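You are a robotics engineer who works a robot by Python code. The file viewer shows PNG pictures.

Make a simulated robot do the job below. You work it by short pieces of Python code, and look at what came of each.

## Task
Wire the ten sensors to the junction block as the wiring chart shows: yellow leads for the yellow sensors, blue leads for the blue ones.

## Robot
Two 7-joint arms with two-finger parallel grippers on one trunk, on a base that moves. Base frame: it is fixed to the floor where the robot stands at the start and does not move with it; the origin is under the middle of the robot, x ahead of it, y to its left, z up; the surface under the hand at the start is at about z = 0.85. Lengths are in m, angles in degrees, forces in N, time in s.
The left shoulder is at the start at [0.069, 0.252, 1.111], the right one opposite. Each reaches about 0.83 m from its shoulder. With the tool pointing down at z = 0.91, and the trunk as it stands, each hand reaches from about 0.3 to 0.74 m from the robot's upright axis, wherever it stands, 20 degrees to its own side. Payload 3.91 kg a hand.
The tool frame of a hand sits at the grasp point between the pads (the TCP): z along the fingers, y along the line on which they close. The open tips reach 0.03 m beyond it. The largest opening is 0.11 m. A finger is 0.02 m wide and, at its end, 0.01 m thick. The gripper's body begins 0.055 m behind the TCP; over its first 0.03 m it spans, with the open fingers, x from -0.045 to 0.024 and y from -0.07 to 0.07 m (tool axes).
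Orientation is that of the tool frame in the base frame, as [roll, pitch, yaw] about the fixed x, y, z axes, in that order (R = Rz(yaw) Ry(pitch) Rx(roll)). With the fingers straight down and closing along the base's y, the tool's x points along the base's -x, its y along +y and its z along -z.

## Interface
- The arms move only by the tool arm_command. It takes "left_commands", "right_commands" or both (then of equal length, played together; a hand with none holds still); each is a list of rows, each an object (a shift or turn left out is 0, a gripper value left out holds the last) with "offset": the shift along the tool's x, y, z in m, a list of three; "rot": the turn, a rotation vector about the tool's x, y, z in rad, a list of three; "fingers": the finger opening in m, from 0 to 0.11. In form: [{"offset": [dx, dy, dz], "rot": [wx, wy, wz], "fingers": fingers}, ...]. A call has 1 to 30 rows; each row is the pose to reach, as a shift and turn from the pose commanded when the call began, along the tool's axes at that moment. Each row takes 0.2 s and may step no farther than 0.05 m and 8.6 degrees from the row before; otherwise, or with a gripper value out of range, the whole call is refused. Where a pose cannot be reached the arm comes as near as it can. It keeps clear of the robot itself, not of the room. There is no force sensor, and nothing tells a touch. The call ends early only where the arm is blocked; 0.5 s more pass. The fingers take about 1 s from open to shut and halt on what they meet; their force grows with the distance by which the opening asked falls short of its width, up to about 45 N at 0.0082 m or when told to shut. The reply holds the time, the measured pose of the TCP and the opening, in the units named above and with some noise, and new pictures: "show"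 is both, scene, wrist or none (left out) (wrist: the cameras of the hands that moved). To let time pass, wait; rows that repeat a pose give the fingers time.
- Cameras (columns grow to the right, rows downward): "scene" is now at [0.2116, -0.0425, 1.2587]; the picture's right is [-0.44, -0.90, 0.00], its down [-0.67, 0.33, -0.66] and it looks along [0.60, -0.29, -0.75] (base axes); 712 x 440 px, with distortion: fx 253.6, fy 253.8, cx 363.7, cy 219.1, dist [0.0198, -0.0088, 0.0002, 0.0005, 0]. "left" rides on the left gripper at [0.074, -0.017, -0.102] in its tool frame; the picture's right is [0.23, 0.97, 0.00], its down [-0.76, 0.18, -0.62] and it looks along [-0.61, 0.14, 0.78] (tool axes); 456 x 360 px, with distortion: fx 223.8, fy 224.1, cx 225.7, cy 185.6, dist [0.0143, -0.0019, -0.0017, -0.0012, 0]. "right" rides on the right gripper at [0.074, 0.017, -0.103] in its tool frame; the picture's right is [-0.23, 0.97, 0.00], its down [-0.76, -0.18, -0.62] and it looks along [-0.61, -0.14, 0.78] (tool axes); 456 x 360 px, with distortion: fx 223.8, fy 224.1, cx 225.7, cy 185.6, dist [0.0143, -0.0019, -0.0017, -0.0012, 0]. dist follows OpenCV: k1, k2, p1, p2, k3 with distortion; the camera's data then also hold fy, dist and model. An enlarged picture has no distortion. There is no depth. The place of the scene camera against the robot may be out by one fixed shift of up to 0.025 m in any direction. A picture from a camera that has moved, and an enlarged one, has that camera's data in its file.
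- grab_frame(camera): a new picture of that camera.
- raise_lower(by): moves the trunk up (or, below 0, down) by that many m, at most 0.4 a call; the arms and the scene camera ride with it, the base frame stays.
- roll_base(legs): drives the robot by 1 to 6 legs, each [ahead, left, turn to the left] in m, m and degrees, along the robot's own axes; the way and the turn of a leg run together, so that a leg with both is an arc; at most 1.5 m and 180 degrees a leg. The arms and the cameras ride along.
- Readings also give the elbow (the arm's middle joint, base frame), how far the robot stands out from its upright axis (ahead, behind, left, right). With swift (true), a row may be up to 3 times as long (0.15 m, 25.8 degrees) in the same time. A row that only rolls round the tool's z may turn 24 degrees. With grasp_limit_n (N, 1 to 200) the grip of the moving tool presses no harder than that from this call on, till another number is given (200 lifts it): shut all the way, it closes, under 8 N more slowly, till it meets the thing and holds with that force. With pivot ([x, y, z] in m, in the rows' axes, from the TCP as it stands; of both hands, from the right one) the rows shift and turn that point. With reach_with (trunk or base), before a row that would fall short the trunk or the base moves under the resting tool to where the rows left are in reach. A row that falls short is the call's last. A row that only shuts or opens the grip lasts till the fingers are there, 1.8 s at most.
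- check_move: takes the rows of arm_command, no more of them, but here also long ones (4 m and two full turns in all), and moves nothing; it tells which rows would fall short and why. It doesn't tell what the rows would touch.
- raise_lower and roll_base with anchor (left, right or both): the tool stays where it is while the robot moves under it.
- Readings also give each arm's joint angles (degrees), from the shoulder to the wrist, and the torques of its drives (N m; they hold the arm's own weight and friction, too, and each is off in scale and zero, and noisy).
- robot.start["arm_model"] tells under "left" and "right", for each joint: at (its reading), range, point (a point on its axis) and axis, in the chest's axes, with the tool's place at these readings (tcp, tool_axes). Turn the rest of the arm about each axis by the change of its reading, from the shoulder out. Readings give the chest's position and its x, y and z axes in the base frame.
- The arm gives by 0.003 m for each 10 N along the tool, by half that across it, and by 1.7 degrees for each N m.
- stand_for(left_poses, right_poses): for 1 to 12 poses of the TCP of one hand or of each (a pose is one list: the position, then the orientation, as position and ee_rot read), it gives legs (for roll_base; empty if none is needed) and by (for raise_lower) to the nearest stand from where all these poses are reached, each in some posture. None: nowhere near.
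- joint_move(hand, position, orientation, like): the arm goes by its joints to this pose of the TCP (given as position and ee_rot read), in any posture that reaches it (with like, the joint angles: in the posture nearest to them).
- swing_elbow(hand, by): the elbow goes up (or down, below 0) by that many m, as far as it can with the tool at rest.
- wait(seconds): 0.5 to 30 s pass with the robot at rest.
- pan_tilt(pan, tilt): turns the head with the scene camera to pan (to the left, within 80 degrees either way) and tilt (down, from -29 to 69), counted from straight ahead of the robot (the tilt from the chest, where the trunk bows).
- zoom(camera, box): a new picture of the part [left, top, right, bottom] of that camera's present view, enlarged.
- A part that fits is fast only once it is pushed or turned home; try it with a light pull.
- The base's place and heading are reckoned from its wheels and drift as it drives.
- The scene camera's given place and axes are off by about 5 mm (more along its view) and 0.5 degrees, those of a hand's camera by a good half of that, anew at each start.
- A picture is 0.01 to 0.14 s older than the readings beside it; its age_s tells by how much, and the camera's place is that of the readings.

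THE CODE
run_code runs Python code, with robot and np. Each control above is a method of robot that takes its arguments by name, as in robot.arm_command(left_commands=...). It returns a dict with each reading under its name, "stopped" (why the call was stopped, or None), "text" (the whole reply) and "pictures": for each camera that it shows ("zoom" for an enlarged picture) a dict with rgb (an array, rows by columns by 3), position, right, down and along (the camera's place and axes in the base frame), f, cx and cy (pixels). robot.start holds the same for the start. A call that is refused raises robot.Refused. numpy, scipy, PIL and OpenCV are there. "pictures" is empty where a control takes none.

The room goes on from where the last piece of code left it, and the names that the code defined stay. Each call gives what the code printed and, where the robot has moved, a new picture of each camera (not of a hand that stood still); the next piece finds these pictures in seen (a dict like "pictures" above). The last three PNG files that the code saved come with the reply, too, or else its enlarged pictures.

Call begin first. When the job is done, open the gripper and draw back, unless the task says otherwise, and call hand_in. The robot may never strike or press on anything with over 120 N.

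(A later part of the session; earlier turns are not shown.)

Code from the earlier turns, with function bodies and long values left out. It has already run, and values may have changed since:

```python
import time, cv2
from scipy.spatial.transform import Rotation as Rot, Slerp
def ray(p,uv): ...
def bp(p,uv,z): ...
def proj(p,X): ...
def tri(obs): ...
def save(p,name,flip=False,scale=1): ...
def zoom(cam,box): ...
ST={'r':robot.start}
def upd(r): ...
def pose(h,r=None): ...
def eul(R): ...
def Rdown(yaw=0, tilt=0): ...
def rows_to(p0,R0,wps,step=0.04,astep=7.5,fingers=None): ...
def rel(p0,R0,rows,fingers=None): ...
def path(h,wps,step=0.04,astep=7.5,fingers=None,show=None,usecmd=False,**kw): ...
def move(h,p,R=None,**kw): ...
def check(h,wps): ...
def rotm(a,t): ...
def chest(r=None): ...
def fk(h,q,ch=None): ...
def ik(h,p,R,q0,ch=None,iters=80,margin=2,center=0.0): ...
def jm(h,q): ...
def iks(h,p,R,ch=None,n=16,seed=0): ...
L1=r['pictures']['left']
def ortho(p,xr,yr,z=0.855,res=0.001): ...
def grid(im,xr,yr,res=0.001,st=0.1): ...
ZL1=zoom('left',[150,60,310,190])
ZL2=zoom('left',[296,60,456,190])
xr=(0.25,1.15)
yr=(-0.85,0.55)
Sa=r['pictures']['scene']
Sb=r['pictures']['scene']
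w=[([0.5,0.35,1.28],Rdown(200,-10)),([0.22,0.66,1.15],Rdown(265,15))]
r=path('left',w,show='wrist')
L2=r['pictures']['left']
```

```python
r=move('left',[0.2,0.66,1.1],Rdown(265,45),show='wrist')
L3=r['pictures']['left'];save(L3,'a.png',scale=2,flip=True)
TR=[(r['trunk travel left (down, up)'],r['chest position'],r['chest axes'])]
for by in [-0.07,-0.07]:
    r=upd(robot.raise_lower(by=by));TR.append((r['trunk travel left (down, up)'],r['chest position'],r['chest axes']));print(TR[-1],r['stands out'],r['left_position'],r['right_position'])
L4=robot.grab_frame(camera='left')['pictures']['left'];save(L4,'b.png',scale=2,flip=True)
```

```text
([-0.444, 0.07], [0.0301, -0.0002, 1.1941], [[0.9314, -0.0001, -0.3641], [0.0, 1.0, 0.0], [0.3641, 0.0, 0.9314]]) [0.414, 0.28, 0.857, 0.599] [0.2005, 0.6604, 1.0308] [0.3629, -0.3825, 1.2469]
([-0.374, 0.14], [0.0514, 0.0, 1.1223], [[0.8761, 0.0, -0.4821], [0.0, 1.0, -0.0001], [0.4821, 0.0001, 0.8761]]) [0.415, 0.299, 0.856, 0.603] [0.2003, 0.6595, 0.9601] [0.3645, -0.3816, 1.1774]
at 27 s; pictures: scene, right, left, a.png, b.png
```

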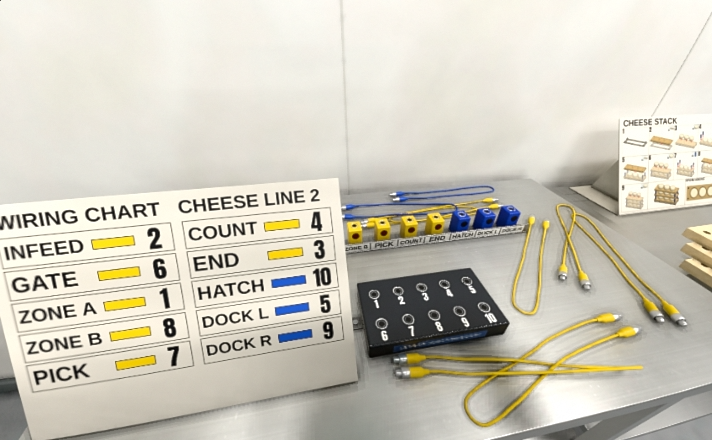

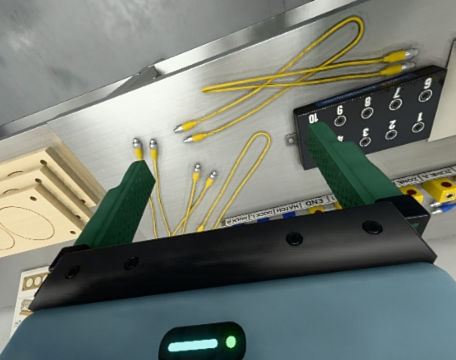

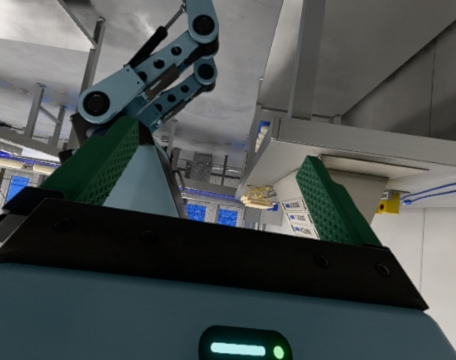

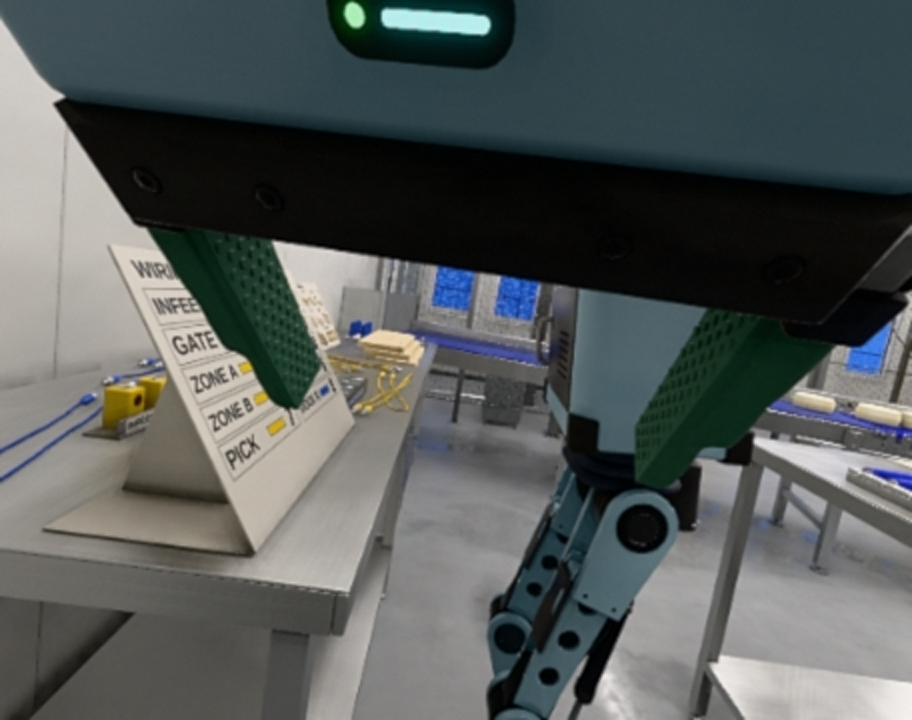

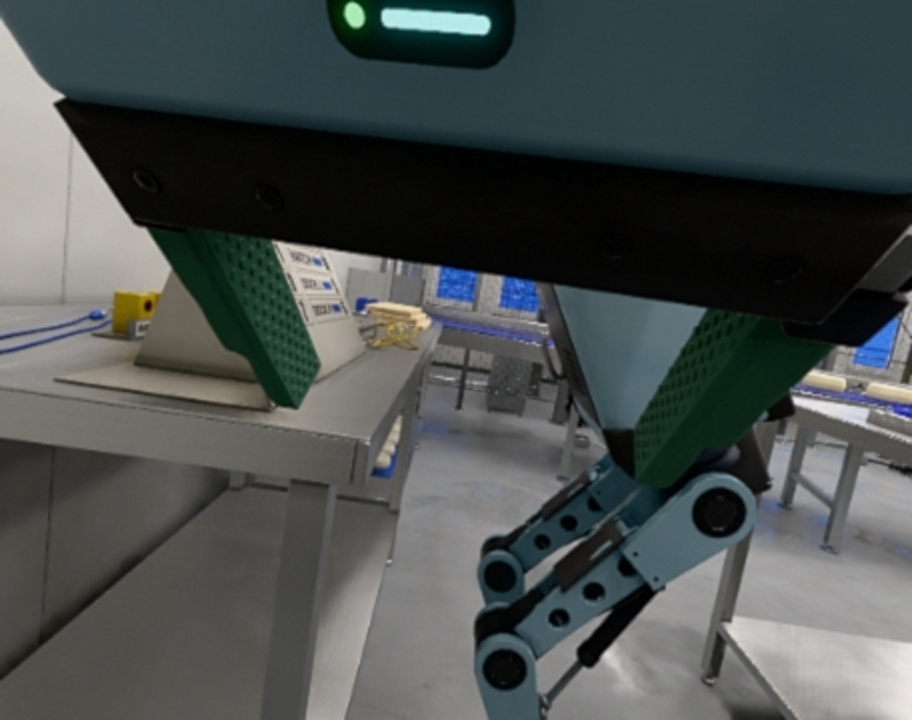

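```python
r=move('left',[0.2,0.62,1.15],Rdown(265,20))
w=[([0.45,-0.32,1.13],Rdown(45,0))]
print(check('right',w))
r=path('right',w)
r=upd(robot.pan_tilt(pan=-45,tilt=5));Sg=r['pictures']['scene']
print(r['text'])
```

```text
every row is in reach
t: 31.4
left_position: [0.2008, 0.6188, 1.1501]
left_ee_rot: [-179.9, 19.7, 85.0]
left_grip_width: 0.1101
left_joint angles: [52.3, 143.6, -50.7, 88.0, -27.5, 95.9, 44.1]
left_joint torques: [0.76, 13.83, 5.01, -4.3, 0.22, 0.18, 0.08]
left_elbow: [-0.0134, 0.4669, 1.3508]
right_position: [0.4496, -0.3203, 1.1303]
right_ee_rot: [179.9, -0.1, -134.9]
right_grip_width: 0.11
right_joint angles: [4.4, 132.2, 39.5, 104.4, 128.3, -87.3, -8.3]
right_joint torques: [13.04, 6.46, 6.42, -5.82, -0.01, -0.04, 0.08]
right_elbow: [0.189, -0.4859, 1.3155]
trunk travel left (down, up): [-0.374, 0.14]
robot x, y, heading: [-0.0009, -0.0004, 0.1]
stands out: [0.507, 0.3, 0.753, 0.567]
chest position: [0.051, 0.0004, 1.1203]
chest axes: [[0.8745, 0.0, -0.4851], [0.0, 1.0, 0.0], [0.4851, 0.0, 0.8745]]
head pan, tilt: [-44.9, 5.0]
at 31 s; pictures: scene, right, left
```

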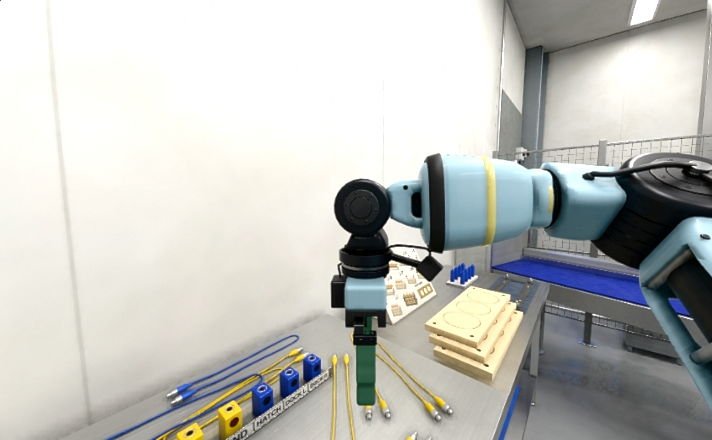

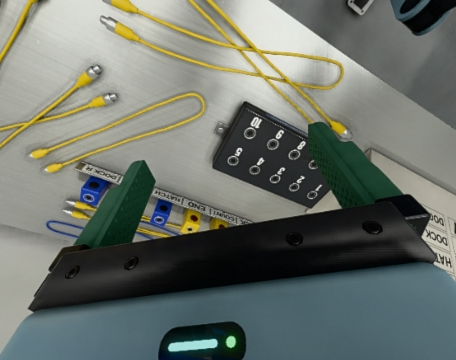

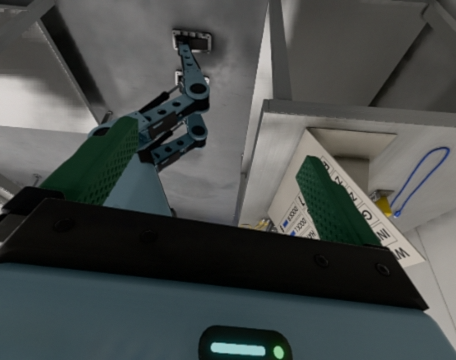

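```python
def grip(h,w,n=1,**kw):
    return upd(robot.arm_command(**{h+'_commands':[{'fingers':float(w)}]*n},**kw))
def planeview(p,O,ex,ey,xr,yr,res=0.0004,st=0.01):
    # picture of the plane through O; right = ex, down = ey
    xs=np.arange(xr[0],xr[1],res);ys=np.arange(yr[0],yr[1],res)
    X,Y=np.meshgrid(xs,ys)
    P=(O+X.reshape(-1,1)*ex+Y.reshape(-1,1)*ey)-p['position']
    c=np.c_[P@p['right'],P@p['down'],P@p['along']]
    x=c[:,0]/c[:,2];y=c[:,1]/c[:,2]
    if p.get('dist') is not None:
        k1,k2,p1,p2,k3=p['dist'];r2=x*x+y*y
        f=1+k1*r2+k2*r2*r2
        x,y=x*f+2*p1*x*y+p2*(r2+2*x*x),y*f+p1*(r2+2*y*y)+2*p2*x*y
    u=p['f']*x+p['cx'];v=p.get('fy',p['f'])*y+p['cy']
    im=cv2.remap(p['rgb'],u.reshape(X.shape).astype(np.float32),v.reshape(X.shape).astype(np.float32),cv2.INTER_CUBIC)
    if st:
        ov=im.copy()
        for a in np.arange(np.ceil(xr[0]/st),xr[1]/st):
            k=int(round((a*st-xr[0])/res));cv2.line(ov,(k,0),(k,im.shape[0]),(255,0,0) if a else (255,0,255),1)
        for a in np.arange(np.ceil(yr[0]/st),yr[1]/st):
            k=int(round((a*st-yr[0])/res));cv2.line(ov,(0,k),(im.shape[1],k),(255,0,0) if a else (255,0,255),1)
        im=cv2.addWeighted(im,0.75,ov,0.25,0)
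        for a in np.arange(np.ceil(xr[0]/st),xr[1]/st):
            if a%2==0: cv2.putText(im,'%d'%round(a*st*1000),(int((a*st-xr[0])/res)+1,10),0,0.35,(255,0,0),1)
        for a in np.arange(np.ceil(yr[0]/st),yr[1]/st):
            if a%2==0: cv2.putText(im,'%d'%round(a*st*1000),(1,int((a*st-yr[0])/res)-1),0,0.35,(255,0,0),1)
    return im
r=grip('right',0.02)
p,R=pose('right')
Z=zoom('scene',[280,160,480,420])
save(planeview(Z,p,R[:,0],R[:,2],(-0.09,0.14),(-0.24,0.06)),'a.png')
r=move('right',p,Rdown(135,0))
p,R=pose('right')
Z=zoom('scene',[260,160,480,420])
save(planeview(Z,p,R[:,1],R[:,2],(-0.12,0.12),(-0.24,0.06)),'b.png')
```

```text
at 35 s; pictures: scene, right, a.png, b.png
```

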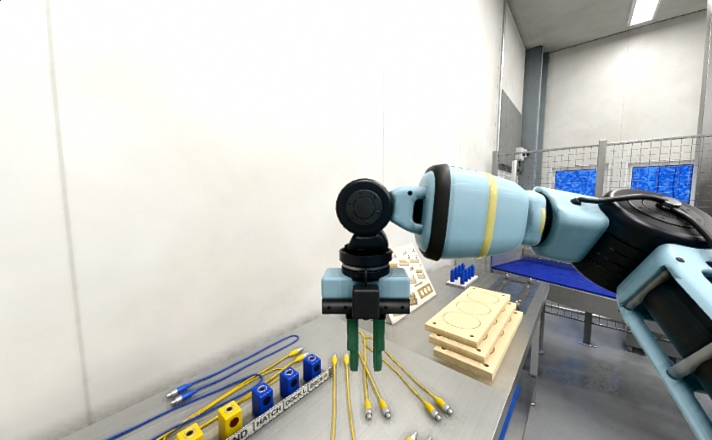

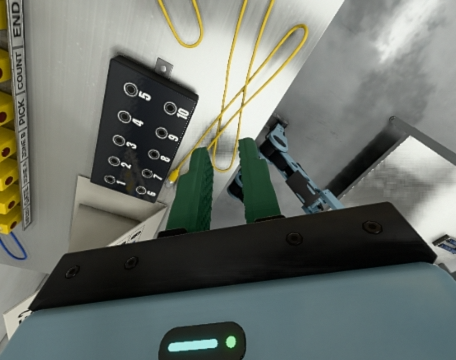

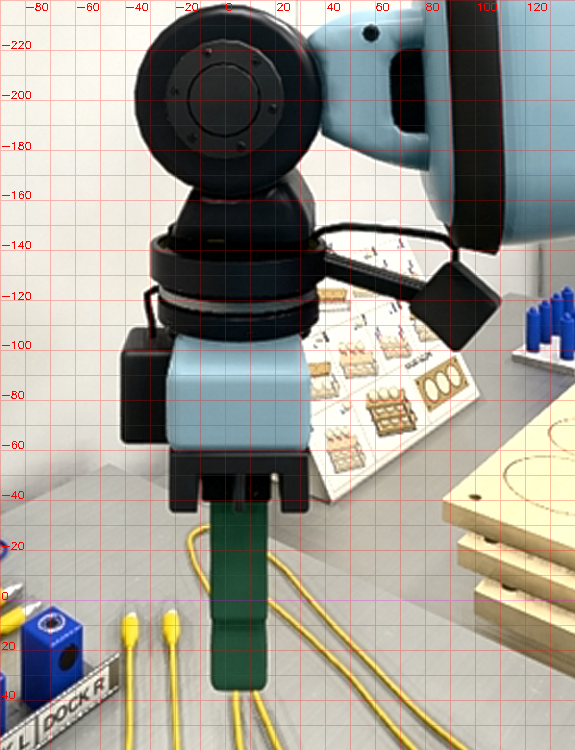

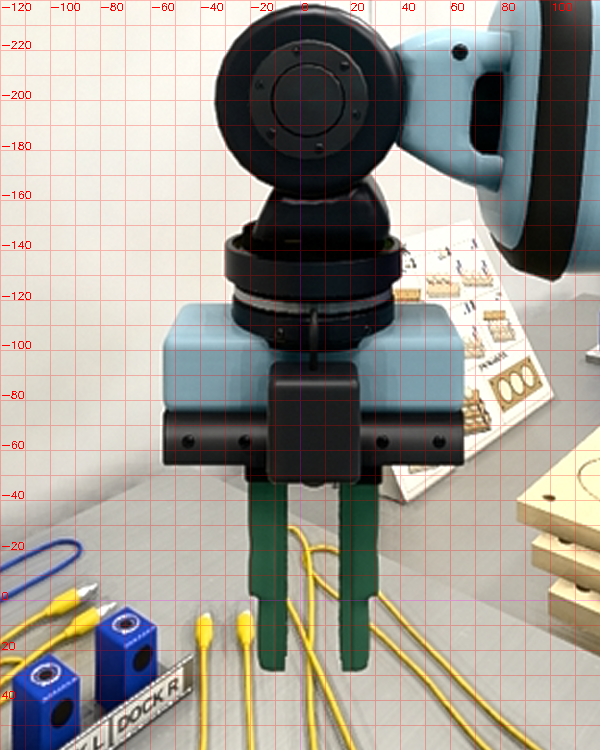

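```python
r=upd(robot.pan_tilt(pan=-20,tilt=35))
w=[([0.47,-0.25,1.08],Rdown(60,0)),([0.47,-0.17,1.0],Rdown(15,0))]
print(check('right',w))
r=path('right',w,fingers=0.11,show='wrist')
print(r['text'])
P=r['pictures']['right'];save(P,'a.png',flip=True,scale=2)
Z=zoom('right',[150,30,310,160]);save(Z,'b.png',flip=True,scale=2)
```

```text
every row is in reach
t: 40.7
left_position: [0.2009, 0.6189, 1.1499]
left_ee_rot: [-179.9, 19.7, 85.0]
left_grip_width: 0.1101
left_joint angles: [52.2, 143.6, -50.8, 88.2, -27.6, 95.7, 44.1]
left_joint torques: [0.53, 13.48, 5.02, -4.17, 0.2, 0.22, 0.07]
left_elbow: [-0.0126, 0.4681, 1.3526]
right_position: [0.4701, -0.1669, 0.999]
right_ee_rot: [-179.9, 0.0, -165.0]
right_grip_width: 0.1098
right_joint angles: [-28.9, 143.4, 63.5, 110.0, 112.3, -76.5, 49.7]
right_joint torques: [17.98, -0.1, 7.28, -4.14, 0.08, 0.06, 0.04]
right_elbow: [0.3153, -0.4288, 1.2492]
right joints allow a turn about the tool's z of: [120.0, -220.0]
trunk travel left (down, up): [-0.374, 0.14]
robot x, y, heading: [-0.0009, -0.0004, 0.1]
stands out: [0.519, 0.299, 0.753, 0.503]
chest position: [0.0526, 0.001, 1.1212]
chest axes: [[0.875, -0.0001, -0.484], [0.0, 1.0, -0.0001], [0.484, 0.0, 0.875]]
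head pan, tilt: [-19.9, 35.0]
at 41 s; pictures: scene, right, a.png, b.png
```

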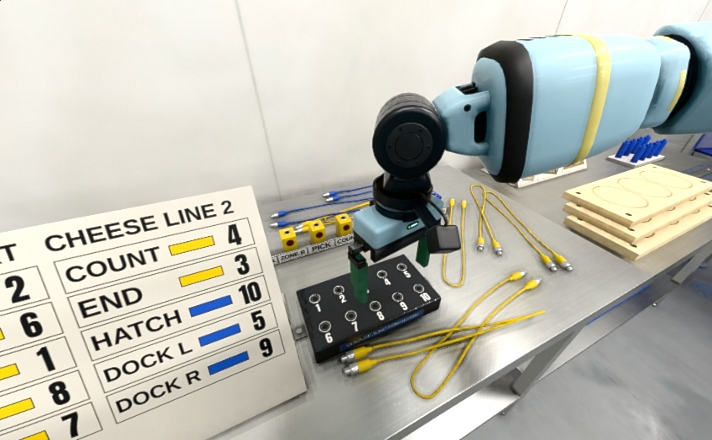

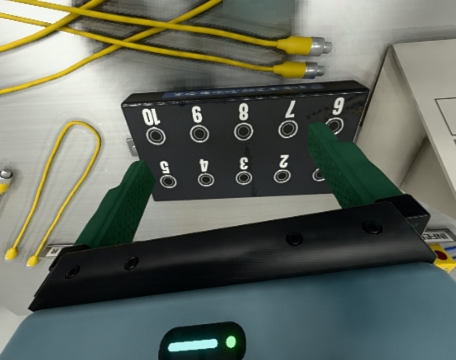

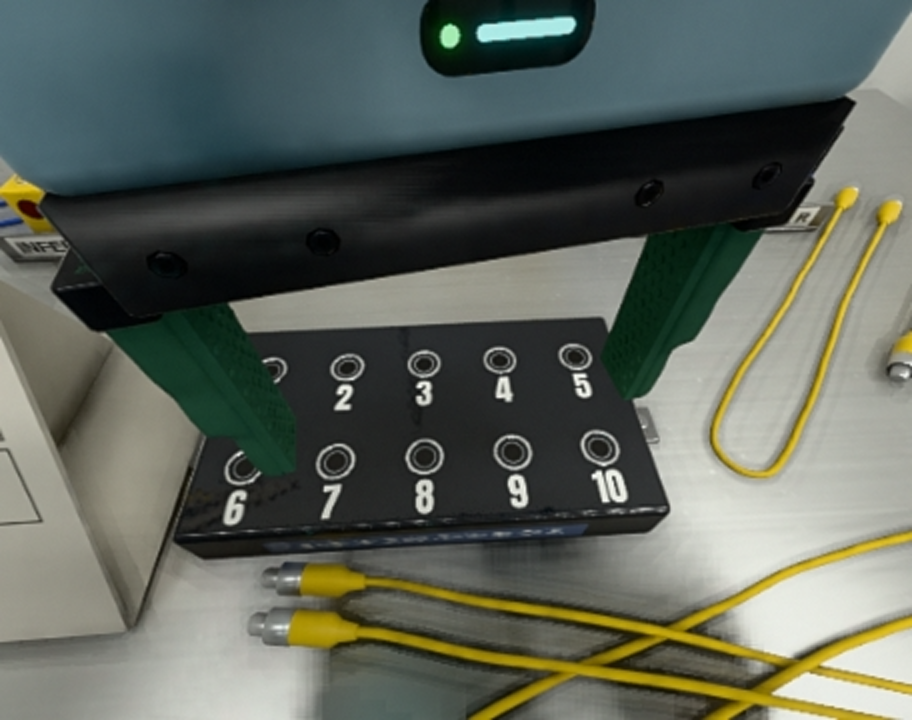

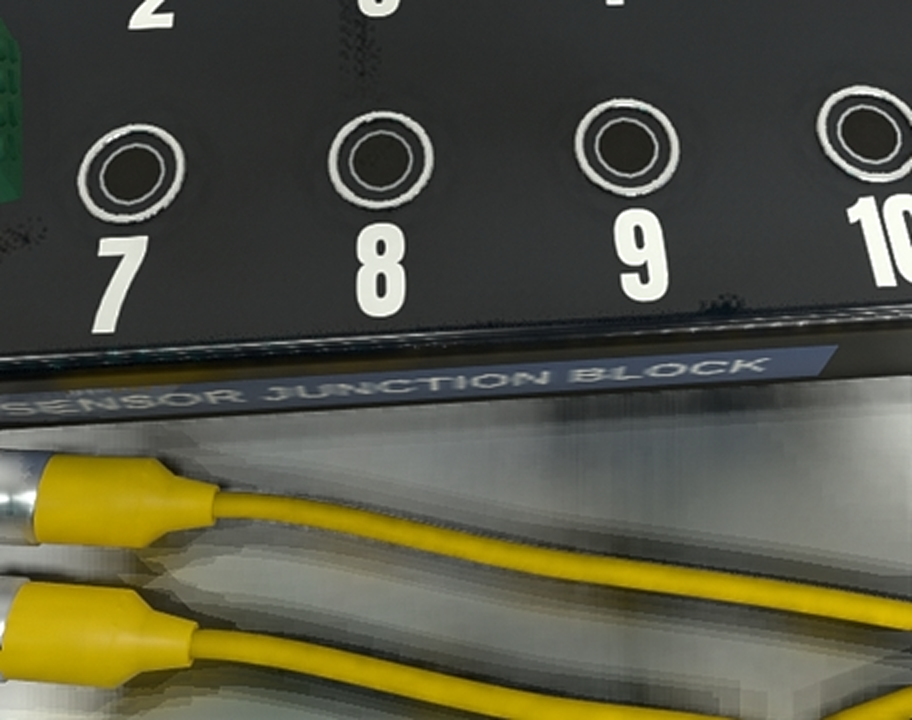

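```python
def ringfind(p,X,rad=0.0087,search=0.012,res=0.0002):
    half=search+0.012
    im=planeview(p,np.array(X,float),np.array([0,-1.,0]),np.array([-1.,0,0]),(-half,half),(-half,half),res=res,st=0)
    g=im.min(axis=2).astype(np.float32)
    n=int(0.0115/res);yy,xx=np.mgrid[-n:n+1,-n:n+1]*res;rr=np.hypot(xx,yy)
    T=np.exp(-((rr-rad)/0.0009)**2).astype(np.float32)
    c=cv2.matchTemplate(g,T,cv2.TM_CCOEFF_NORMED)
    j,i=np.unravel_index(c.argmax(),c.shape);sc=float(c.max())
    if 0<i<c.shape[1]-1 and 0<j<c.shape[0]-1:
        di=(c[j,i-1]-c[j,i+1])/(2*(c[j,i-1]-2*c[j,i]+c[j,i+1]));dj=(c[j-1,i]-c[j+1,i])/(2*(c[j-1,i]-2*c[j,i]+c[j+1,i]))
    else: di=dj=0;sc=0
    a=(i+di+n)*res-half;b=(j+dj+n)*res-half
    return np.array(X)+np.array([-b,-a,0]),sc
PORT0={}
for k,uv in {7:(288,129),8:(243,131),9:(199,133),10:(156,136),2:(282,176),3:(244,178),4:(206,180),5:(168,181)}.items():
    X,sc=ringfind(P,bp(P,uv,0.89));PORT0[k]=X;print(k,X,round(sc,2))
PORT0[6]=2*PORT0[7]-PORT0[8];PORT0[1]=2*PORT0[2]-PORT0[3]
def snap(h,box=None):
    # a still picture with the pose it was taken at
    r=robot.wait(seconds=0.5);upd(r)
    p=zoom(h,box) if box is not None else robot.grab_frame(camera=h)['pictures'][h]
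    p['pose']=pose(h);return p
CAL=[]
BOX=[110,0,370,205]
def RR(yaw,tilt,roll=0): return Rdown(yaw,tilt)@Rot.from_euler('x',roll,degrees=True).as_matrix()
CP=[([0.47,-0.17,1.0],RR(15,0)),([0.5,-0.17,0.96],RR(15,0)),([0.45,-0.17,1.08],RR(15,0)),([0.47,-0.17,0.96],RR(10,25)),([0.48,-0.19,0.95],RR(10,40)),
    ([0.5,-0.2,0.97],RR(60,25)),([0.52,-0.2,0.98],RR(95,20)),([0.52,-0.17,1.0],RR(95,-5)),([0.54,-0.19,1.0],RR(130,5)),([0.5,-0.17,1.0],RR(50,-5,15)),([0.5,-0.18,1.0],RR(0,5,-20)),([0.48,-0.17,1.0],RR(-30,10))]
print(check('right',CP[:6]))
```

```text
7 [ 0.4879 -0.1061  0.89  ] 0.93
8 [ 0.492  -0.1506  0.89  ] 0.94
9 [ 0.4959 -0.1952  0.89  ] 0.93
10 [ 0.5001 -0.2399  0.89  ] 0.91
2 [ 0.5461 -0.1009  0.89  ] 0.89
3 [ 0.5501 -0.1455  0.89  ] 0.87
4 [ 0.5543 -0.19    0.89  ] 0.89
5 [ 0.5584 -0.2348  0.89  ] 0.89
every row is in reach
at 41 s; pictures: scene
```

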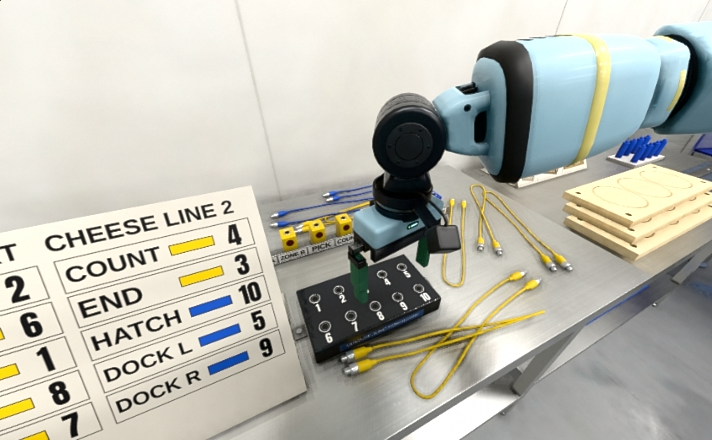

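```python
for p,R in CP:
    print(check('right',[(p,R)])[:150])
    r=move('right',p,R)
    if r.get('stopped'): break
    Z=snap('right',BOX);CAL.append(Z)
    Z['obs']={}
    for k,X in PORT0.items():
        uv=proj(Z,X)
        if not(15<uv[0]<Z['rgb'].shape[1]-15 and 15<uv[1]<Z['rgb'].shape[0]-15): continue
        Y,sc=ringfind(Z,X)
        if sc>0.75: Z['obs'][k]=proj(Z,Y)
    print(len(Z['obs']),ST['r']['right_joint angles'])
save(np.vstack([np.hstack([cv2.resize(z['rgb'],(300,236)) for z in CAL[i:i+4]]) for i in (0,4,8)]),'a.png')
```

```text
every row is in reach
8 [-28.6, 142.8, 63.4, 110.1, 112.3, -76.6, 49.2]
every row is in reach
7 [-36.5, 144.5, 65.3, 104.2, 107.3, -75.9, 47.4]
every row is in reach
10 [-23.5, 141.5, 71.5, 109.1, 119.0, -87.0, 50.1]
every row is in reach
9 [-31.1, 136.1, 61.0, 129.2, 76.6, -63.9, 77.8]
every row is in reach
8 [-34.3, 129.3, 57.8, 136.7, 50.3, -62.8, 88.4]
every row is in reach
9 [-29.5, 127.3, 56.9, 115.7, 106.0, -51.0, -5.1]
every row is in reach
10 [-36.0, 133.9, 64.5, 99.2, 121.8, -67.3, -51.6]
every row is in reach
8 [-39.9, 146.8, 75.6, 97.7, 104.0, -89.6, -33.4]
every row is in reach
8 [-44.1, 142.9, 80.2, 91.4, 107.9, -89.0, -76.8]
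every row is in reach
7 [-43.3, 146.5, 81.0, 107.3, 92.4, -96.8, 21.0]
every row is in reach
8 [-47.6, 129.7, 84.6, 108.5, 106.5, -72.6, 56.3]
every row is in reach
8 [-37.4, 141.4, 75.5, 113.6, 96.9, -85.3, 102.5]
at 64 s; pictures: scene, right, a.png
```

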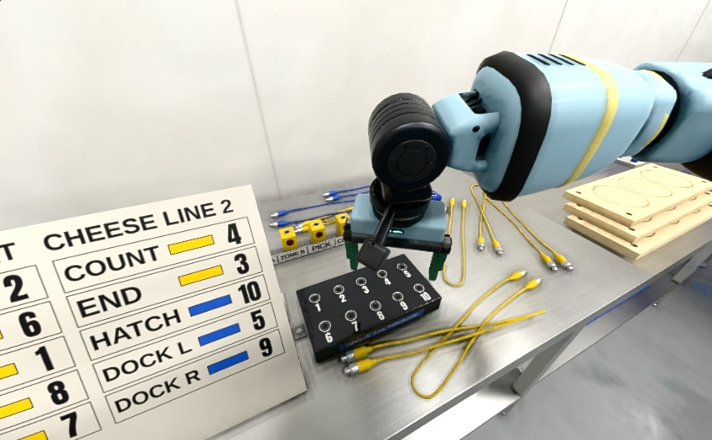

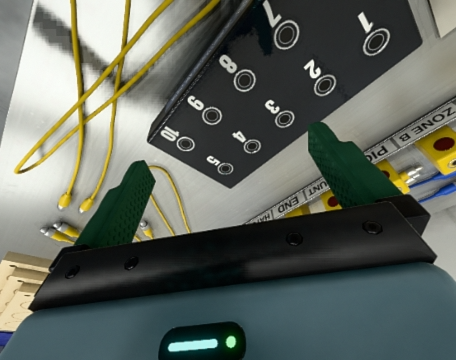

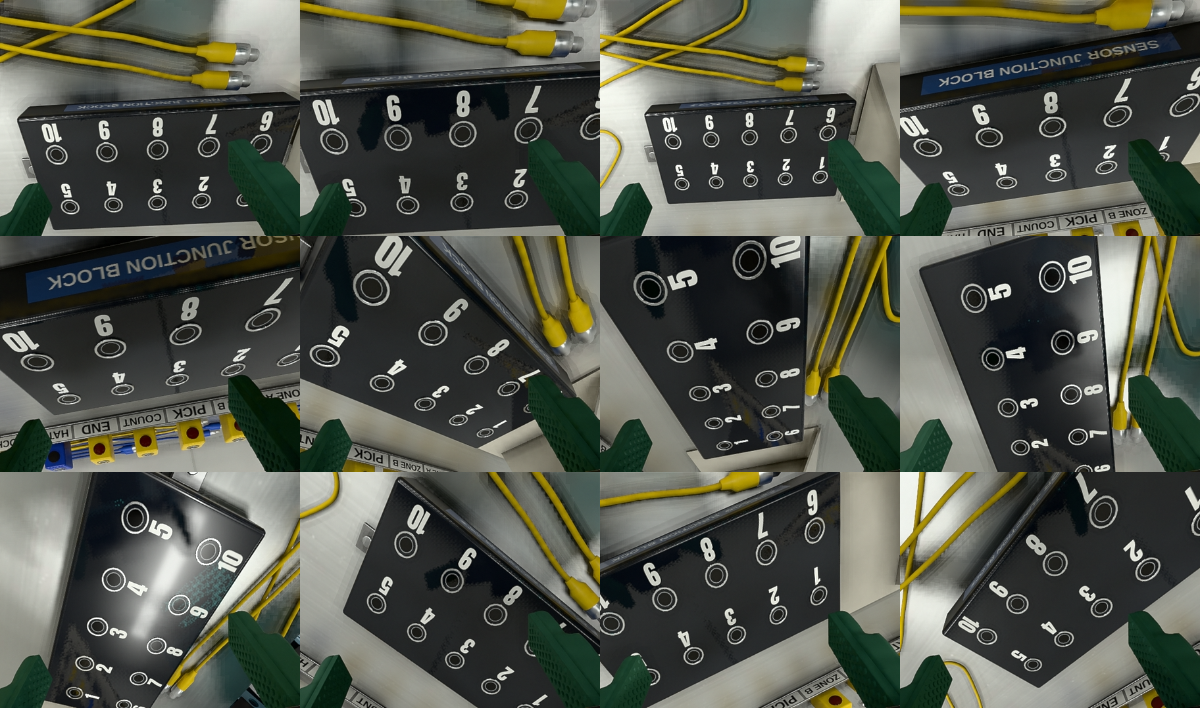

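```python
from scipy.optimize import least_squares
def corr(p,c):
    q=dict(p);C=np.c_[p['right'],p['down'],p['along']];C=Rot.from_matrix(C).as_matrix()
    q['position']=p['position']+C@c[:3];C2=C@Rot.from_rotvec(c[3:6]).as_matrix()
    q['right'],q['down'],q['along']=C2.T
    if len(c)>6:
        q['f']=p['f']*(1+c[6])
        if 'fy' in p:q['fy']=p['fy']*(1+c[6])
    return q
def ports(b):
    c,s=np.cos(b[3]),np.sin(b[3]);u=np.array([c,s,0]);v=np.array([-s,c,0])
    return {k:b[:3]+u*(b[4] if k<=5 else 0)+v*b[5]*(2-(k-1)%5) for k in range(1,11)}
def res(x):
    PP=ports(x[7:]);out=[]
    for Z in CAL:
        q=corr(Z,x[:7])
        for k,uv in Z['obs'].items():
            out+=list((proj(q,PP[k])-uv)/q['f']*np.linalg.norm(PP[k]-q['position'])*1000)
    return np.array(out)
x0=np.r_[np.zeros(7),0.492,-0.1506,0.89,0.09,0.058,0.045]
print(np.sqrt((res(x0)**2).mean()))
s=least_squares(res,x0,x_scale=0.01);print(s.x*np.r_[1000,1000,1000,57.3,57.3,57.3,100,1,1,1,57.3,1,1],np.sqrt((s.fun**2).mean()))
print(np.sqrt(np.diag(np.linalg.inv(s.jac.T@s.jac)))*np.sqrt((s.fun**2).mean())*1000)
i=0
for Z in CAL:
    n=2*len(Z['obs']);e=s.fun[i:i+n].reshape(-1,2);i+=n;print(e.mean(0).round(2),e.std(0).round(2))
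for Z in CAL[:4]:
    p,R=Z['pose'];print(R.T@(Z['position']-p),R.T@Z['along'],R.T@Z['right'])
```

```text
2.402934615014153
[-0.4771 -1.3538 -5.0372  0.1945  0.1747  0.4252 -1.1519  0.4914 -0.1479  0.886   4.7634  0.0607  0.0467] 0.5230342234197499
[0.335  0.431  0.8007 1.4678 1.3596 1.9324 3.8063 0.1304 0.1089 0.2998 2.1195 0.2421 0.17  ]
[-0.45  0.19] [0.05 0.03]
[ 1.33 -0.39] [0.16 0.1 ]
[ 0.56 -0.14] [0.03 0.08]
[-0.13  0.42] [0.09 0.1 ]
[-0.37 -0.16] [0.25 0.26]
[0.21 0.12] [0.26 0.09]
[0.08 0.1 ] [0.19 0.11]
[ 0.19 -0.77] [0.08 0.23]
[-0.84 -0.11] [0.23 0.12]
[0.29 0.44] [0.07 0.06]
[-0.66 -0.68] [0.09 0.1 ]
[-0.17  0.95] [0.28 0.23]
[ 0.0714  0.0176 -0.1019] [-0.6061 -0.1395  0.7832] [-0.2263  0.9741 -0.0017]
[ 0.0735  0.017  -0.1022] [-0.6067 -0.1423  0.7821] [-0.2252  0.9743  0.0025]
[ 0.0722  0.0161 -0.1026] [-0.6082 -0.1414  0.7811] [-0.2282  0.9736 -0.0016]
[ 0.0727  0.0176 -0.1013] [-0.6078 -0.1415  0.7814] [-0.2254  0.9742  0.0009]
at 64 s; pictures: none, as the robot has not moved
```

```python
for i in range(5):
    r=upd(robot.wait(seconds=0.5));g=robot.grab_frame(camera='right');z=g['pictures']['right']
    print(r['t'],r['right_position'],r['right_ee_rot'],z['position'],z['along'],r['right_joint angles'],r['chest position'])
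print(g.keys(),g['text'])
for i in range(4):
    r=upd(robot.arm_command(right_commands=[{'offset':[0,0,0]}],show='wrist'));z=r['pictures']['right'];p,R=pose('right')
    print(r['t'],r['right_position'],r['right_ee_rot'],z['position'],z['along'],R.T@(z['position']-p),r['right_joint angles'])
```

```text
64.3 [0.4803, -0.1707, 0.9998] [179.6, 10.3, 150.1] [ 0.411  -0.1111  1.0885] [ 0.5704 -0.4853 -0.6626] [-37.4, 141.4, 75.5, 113.6, 96.9, -85.2, 102.5] [0.0507, 0.0004, 1.1194]
64.8 [0.4804, -0.1708, 0.9998] [179.6, 10.3, 150.1] [ 0.411  -0.1111  1.0885] [ 0.5703 -0.4854 -0.6627] [-37.4, 141.4, 75.5, 113.6, 96.9, -85.2, 102.5] [0.0507, 0.0004, 1.1194]
65.3 [0.4804, -0.1708, 0.9998] [179.6, 10.3, 150.1] [ 0.411  -0.1111  1.0885] [ 0.5704 -0.4853 -0.6626] [-37.4, 141.4, 75.5, 113.6, 96.9, -85.2, 102.5] [0.0507, 0.0004, 1.1194]
65.9 [0.4804, -0.1707, 0.9998] [179.6, 10.3, 150.1] [ 0.411  -0.1111  1.0885] [ 0.5704 -0.4853 -0.6626] [-37.4, 141.4, 75.5, 113.6, 96.9, -85.2, 102.5] [0.0507, 0.0004, 1.1194]
66.4 [0.4804, -0.1707, 0.9998] [179.6, 10.3, 150.1] [ 0.411  -0.1111  1.0885] [ 0.5704 -0.4853 -0.6626] [-37.4, 141.4, 75.5, 113.6, 96.9, -85.2, 102.5] [0.0507, 0.0004, 1.1194]
dict_keys(['stopped', 'text', 'taken', 'pictures']) taken
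66.6 [0.4804, -0.1707, 0.9998] [179.6, 10.3, 150.1] [ 0.411  -0.1111  1.0885] [ 0.5704 -0.4853 -0.6626] [ 0.0726  0.0178 -0.1032] [-37.4, 141.4, 75.5, 113.6, 96.9, -85.2, 102.5]
66.9 [0.4804, -0.1707, 0.9998] [179.6, 10.3, 150.1] [ 0.411  -0.1111  1.0885] [ 0.5704 -0.4853 -0.6626] [ 0.0726  0.0178 -0.1032] [-37.4, 141.4, 75.5, 113.6, 96.9, -85.2, 102.5]
67.2 [0.4804, -0.1707, 0.9998] [179.6, 10.3, 150.1] [ 0.411  -0.1111  1.0885] [ 0.5704 -0.4853 -0.6626] [ 0.0726  0.0178 -0.1032] [-37.4, 141.4, 75.5, 113.6, 96.9, -85.2, 102.5]
67.5 [0.4804, -0.1707, 0.9998] [179.6, 10.3, 150.1] [ 0.411  -0.1111  1.0885] [ 0.5704 -0.4853 -0.6626] [ 0.0726  0.0178 -0.1032] [-37.4, 141.4, 75.5, 113.6, 96.9, -85.2, 102.5]
at 68 s; pictures: scene
```

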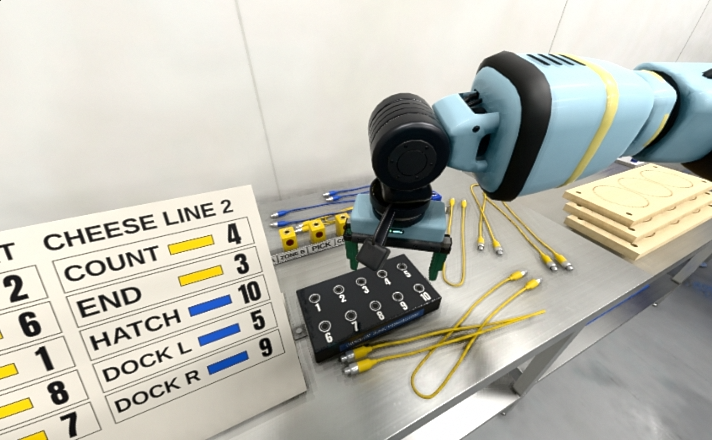

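```python
def camR(p): return Rot.from_matrix(np.c_[p['right'],p['down'],p['along']]).as_matrix()
T=[(Z['pose'][1].T@(Z['position']-Z['pose'][0]),Z['pose'][1].T@camR(Z)) for Z in CAL]
tc0=np.mean([t[0] for t in T],0);Rc0=Rot.from_matrix([t[1] for t in T]).mean().as_matrix()
for t in T: print((t[0]-tc0)*1000,np.degrees(Rot.from_matrix(t[1]@Rc0.T).as_rotvec()))
def viatool(Z,ps=None):
    q=dict(Z);p,R=ps or Z['pose'];q['position']=p+R@tc0;q['right'],q['down'],q['along']=(R@Rc0).T;return q
def res2(x,L,usef=True):
    PP=ports(x[7:]);out=[]
    for Z in L:
        q=corr(Z,x[:7] if usef else x[:6])
        for k,uv in Z['obs'].items():
            out+=list((proj(q,PP[k])-uv)/q['f']*np.linalg.norm(PP[k]-q['position'])*1000)
    return np.array(out)
for nm,L in [('cam',CAL),('tool',[viatool(Z) for Z in CAL]),('cmd',[viatool(Z,(np.array(c[0]),c[1])) for Z,c in zip(CAL,CP)])]:
  for usef in (True,False):
    s=least_squares(res2,x0,x_scale=0.01,args=(L,usef));print(nm,s.x*np.r_[1000,1000,1000,57.3,57.3,57.3,100,1,1,1,57.3,1,1],np.sqrt((s.fun**2).mean()))
for Z,c in zip(CAL,CP): print((Z['pose'][0]-c[0])*1000,np.degrees(Rot.from_matrix(Z['pose'][1]@c[1].T).as_rotvec()))
```

```text
[-1.2967  0.9577  0.4003] [-0.0971  0.069  -0.0285]
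[0.8255 0.3666 0.1126] [ 0.1612  0.0302 -0.0955]
[-0.4682 -0.5201 -0.28  ] [-0.0459 -0.1116  0.0872]
[0.0277 0.991  1.0368] [ 0.0868 -0.0477 -0.0782]
[ 0.1963 -0.2331  1.8385] [-0.0449  0.0085 -0.0277]
[ 0.7046 -1.5674 -0.9081] [-0.0333 -0.0236 -0.0102]
[ 1.4471 -0.8047 -0.4637] [ 0.0806 -0.0467  0.0343]
[-0.4264 -0.7287  0.0001] [ 0.015   0.0305 -0.0331]
[ 1.7729  1.398  -1.7178] [-0.0169  0.018   0.0935]
[-0.3672 -1.7672  1.9279] [-0.1038  0.0893 -0.0059]
[-2.2268  0.5785 -1.0609] [-0.0517 -0.0539  0.0215]
[-0.1889  1.3294 -0.8856] [0.0501 0.0379 0.0424]
cam [-0.4771 -1.3538 -5.0372  0.1945  0.1747  0.4252 -1.1519  0.4914 -0.1479  0.886   4.7634  0.0607  0.0467] 0.5230342234197499
cam [  -0.5466   -1.0096   -6.4796    0.3222    0.185     0.4402 -724.1868    0.4915   -0.148     0.8861    4.7469    0.0605    0.0465] 0.5344898575843439
tool [ 0.4561 -3.3917 -4.0833  0.0137  0.3441 -0.2582  1.0193  0.4904 -0.1485  0.8875  5.4839  0.059   0.0452] 0.4957184776367603
tool [   0.5062   -3.6771   -2.8544   -0.0971    0.3369   -0.2685 -103.463     0.4903   -0.1485    0.8875    5.4965    0.0592    0.0454] 0.5044267364885691
cmd [ 1.8369 -2.0559 -3.0903  0.5046 -0.1502  0.2641  0.433   0.4903 -0.148   0.8864  4.8187  0.0591  0.0454] 0.9241718948524869
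cmd [   1.8546   -2.1869   -2.5679    0.4562   -0.1528    0.2579 1344.9486    0.4903   -0.148     0.8864    4.8258    0.0592    0.0454] 0.9250296383091112
[-0.8 -2.4  0.6] [ 0.026  -0.0966  0.1   ]
[ 1.7 -0.3  0. ] [ 0.2899  0.0771 -0.2   ]
[-0.7  0.8 -1. ] [-0.2448  0.1416 -0.0997]
[-0.6  0.6  0.5] [ 0.1613  0.1298 -0.0156]
[0.8 0.5 1.1] [ 0.1274 -0.2822  0.0645]
[-0.7  0.2 -1.8] [-0.1319 -0.0285 -0.0422]
[ 0.7 -0.1  0.8] [0.2906 0.1199 0.1344]
[ 0.3 -1.8  0.3] [-0.1819 -0.2159  0.0178]
[ 0.1  2.  -1.2] [-0.0767 -0.0642 -0.1   ]
[-2.4 -0.6  2.7] [-0.0767  0.0641  0.2   ]
[ 1.1  1.  -2. ] [-0.0995  0.2001 -0.1085]
[ 0.3 -0.7 -0.1] [ 0.1914 -0.4565  0.1705]
at 68 s; pictures: none, as the robot has not moved
```

```python
def fuse(Z,w=0.5):
    p,R=Z['pose'];Rc=camR(Z)@Rc0.T;pc=Z['position']-Rc@tc0
    return p*(1-w)+pc*w,R@Rot.from_rotvec(w*Rot.from_matrix(R.T@Rc).as_rotvec()).as_matrix()
for w in (0.3,0.5,0.7):
    L=[viatool(Z,fuse(Z,w)) for Z in CAL]
    s=least_squares(res2,x0,x_scale=0.01,args=(L,True));print(w,s.x*np.r_[1000,1000,1000,57.3,57.3,57.3,100,1,1,1,57.3,1,1],np.sqrt((s.fun**2).mean()))
L=[viatool(Z,fuse(Z,0.5)) for Z in CAL]
s=least_squares(res2,x0,x_scale=0.01,args=(L,False));print(s.x[:6]*np.r_[1000,1000,1000,57.3,57.3,57.3],s.x[7:],np.sqrt((s.fun**2).mean()))
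CC=s.x[:6].copy();BLK=s.x[7:].copy();PORT=ports(BLK)
tc=tc0+Rc0@CC[:3];Rc=Rc0@Rot.from_rotvec(CC[3:]).as_matrix();print(tc0,tc,Rc)
def fix(Z):
    q=dict(Z);p,R=fuse(Z);q['tool']=(p,R);q['position']=p+R@tc;q['right'],q['down'],q['along']=(R@Rc).T;return q
def look(box=None):
    Z=zoom('right',box) if box is not None else robot.grab_frame(camera='right')['pictures']['right']
    Z['pose']=pose('right');return fix(Z)
C=[fix(Z) for Z in CAL]
xr=(0.36,0.62);yr=(-0.32,0.02)
save(planeview(C[2],np.array([0,0,0.8585]),np.array([0,-1.,0]),np.array([-1.,0,0]),(0.03,0.15),(-0.46,-0.38),res=0.00012,st=0.005),'a.png')
save(planeview(C[0],np.array([0,0,0.8585]),np.array([0,-1.,0]),np.array([-1.,0,0]),(0.03,0.15),(-0.46,-0.38),res=0.00012,st=0.005),'b.png')
save(planeview(C[7],np.array([0,0,0.8585]),np.array([0,-1.,0]),np.array([-1.,0,0]),(0.03,0.15),(-0.46,-0.38),res=0.00012,st=0.005),'c.png')
```

```text
0.3 [ 0.1636 -2.7952 -4.342   0.0637  0.2957 -0.0482  0.3204  0.4907 -0.1484  0.8871  5.2644  0.0595  0.0457] 0.3816802758268122
0.5 [-0.0253 -2.3903 -4.5279  0.0991  0.2622  0.0893 -0.1221  0.4909 -0.1482  0.8868  5.1197  0.0599  0.046 ] 0.3610482324746759
0.7 [-0.2095 -1.9798 -4.7241  0.1361  0.2279  0.225  -0.5468  0.4911 -0.1481  0.8865  4.9762  0.0602  0.0462] 0.39548651011739655
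[-0.032  -2.355  -4.678   0.1125  0.2632  0.0907] [ 0.4909 -0.1482  0.8868  0.0893  0.0598  0.0459] 0.3612291820448451
[ 0.0727  0.0166 -0.1023] [ 0.0774  0.0176 -0.1045] [[-0.2252 -0.7625 -0.6065]
 [ 0.9743 -0.1794 -0.1362]
 [-0.0049 -0.6216  0.7834]]
at 68 s; pictures: a.png, b.png, c.png
```

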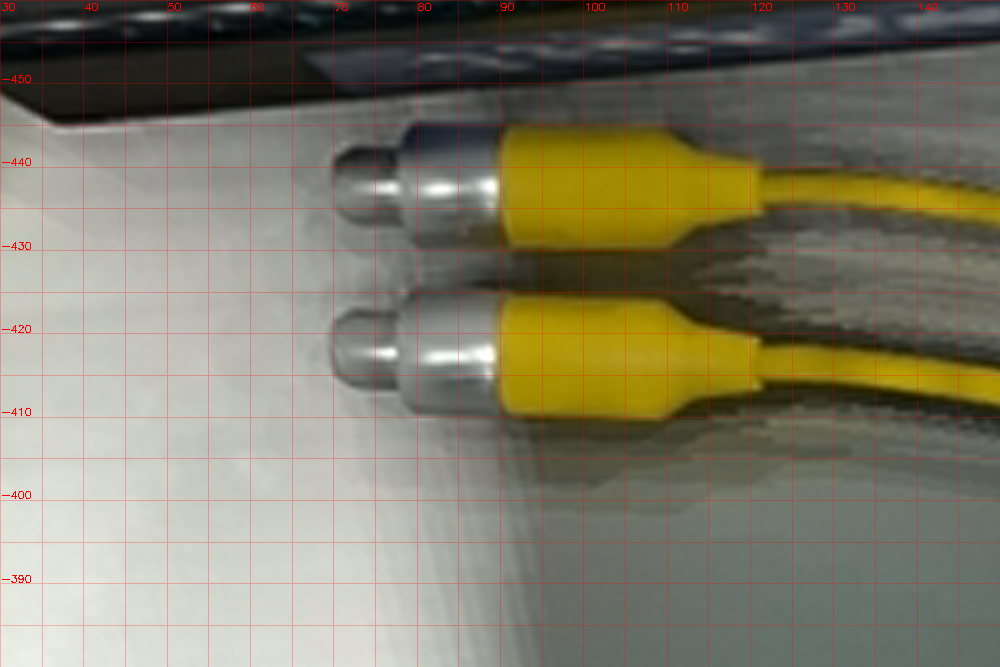

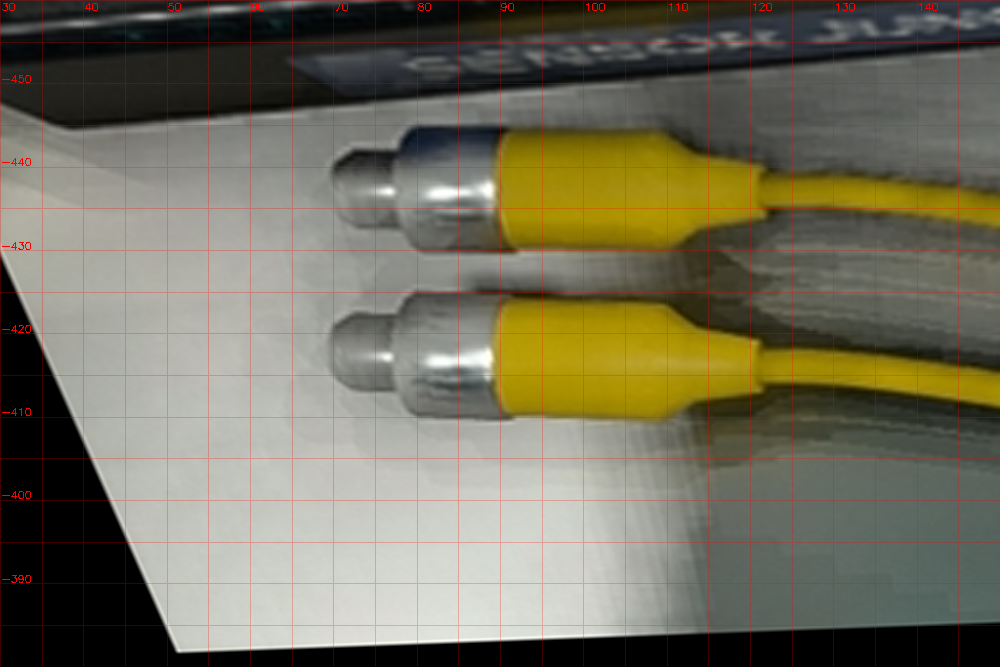

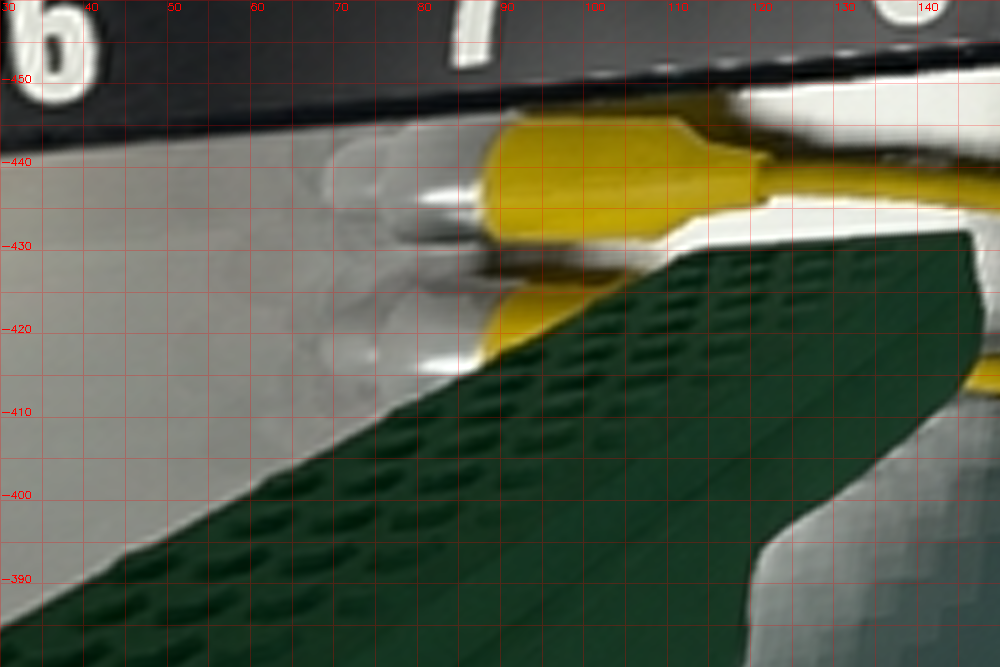

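```python
r=move('right',[0.42,-0.42,1.12],Rdown(0,0))
HC=[]
def zoomat(cam,p,X,w,asp=None):
    H,W=p['rgb'].shape[:2];uv=proj(p,X);hh=w*H/W
    x0=np.clip(uv[0]-w/2,0,W-w);y0=np.clip(uv[1]-hh/2,0,H-hh)
    return zoom(cam,[x0,y0,x0+w,y0+hh])
for pan,tilt in [(-20,35),(5,25),(-45,25),(-20,10)]:
    r=upd(robot.pan_tilt(pan=pan,tilt=tilt));robot.wait(seconds=0.5);S=robot.grab_frame(camera='scene')['pictures']['scene']
    Z=zoomat('scene',S,PORT[3],220);Z['obs']={};Z['full']=S
    for k,X in PORT.items():
        Y,sc=ringfind(Z,X,search=0.02)
        if sc>0.6: Z['obs'][k]=proj(Z,Y)
        if k in(1,10):print(k,(Y-X)*1000,round(sc,2))
    HC.append(Z)
def hcorr(p,c):
    q=corr(p,np.r_[0,0,0,c[3:6]]);q['position']=p['position']+c[:3];return q
def resh(c):
    out=[]
    for Z in HC:
        q=hcorr(Z,c)
        for k,uv in Z['obs'].items(): out+=list((proj(q,PORT[k])-uv)/q['f']*np.linalg.norm(PORT[k]-q['position'])*1000)
    return np.array(out)
s=least_squares(resh,np.zeros(6),x_scale=0.01);HCC=s.x;print(s.x*np.r_[1000,1000,1000,57.3,57.3,57.3],np.sqrt((s.fun**2).mean()),[len(Z['obs']) for Z in HC])
r=upd(robot.pan_tilt(pan=-20,tilt=25))
def head(box=None):
    Z=zoom('scene',box) if box is not None else robot.grab_frame(camera='scene')['pictures']['scene']
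    return hcorr(Z,HCC)
H=head()
xr=(0.25,1.15);yr=(-0.85,0.55)
save(grid(ortho(H,xr,yr,z=0.852),xr,yr),'c.png')
```

```text
1 [ 5.2761 -4.0057  0.    ] 0.58
10 [  3.0363 -11.6495   0.    ] 0.6
1 [ 4.1679 -7.4603  0.    ] 0.58
10 [  1.5706 -14.1382   0.    ] 0.6
1 [ 4.2526 -0.4291  0.    ] 0.61
10 [ 2.5201 -6.9619  0.    ] 0.63
1 [20.6 20.6  0. ] 0
10 [20.6 20.6  0. ] 0
[  5.4483   2.7536 -17.4262   0.4216  -0.0734   0.0726] 0.25531696805600756 [0, 1, 8, 0]
at 78 s; pictures: scene, right, c.png
```

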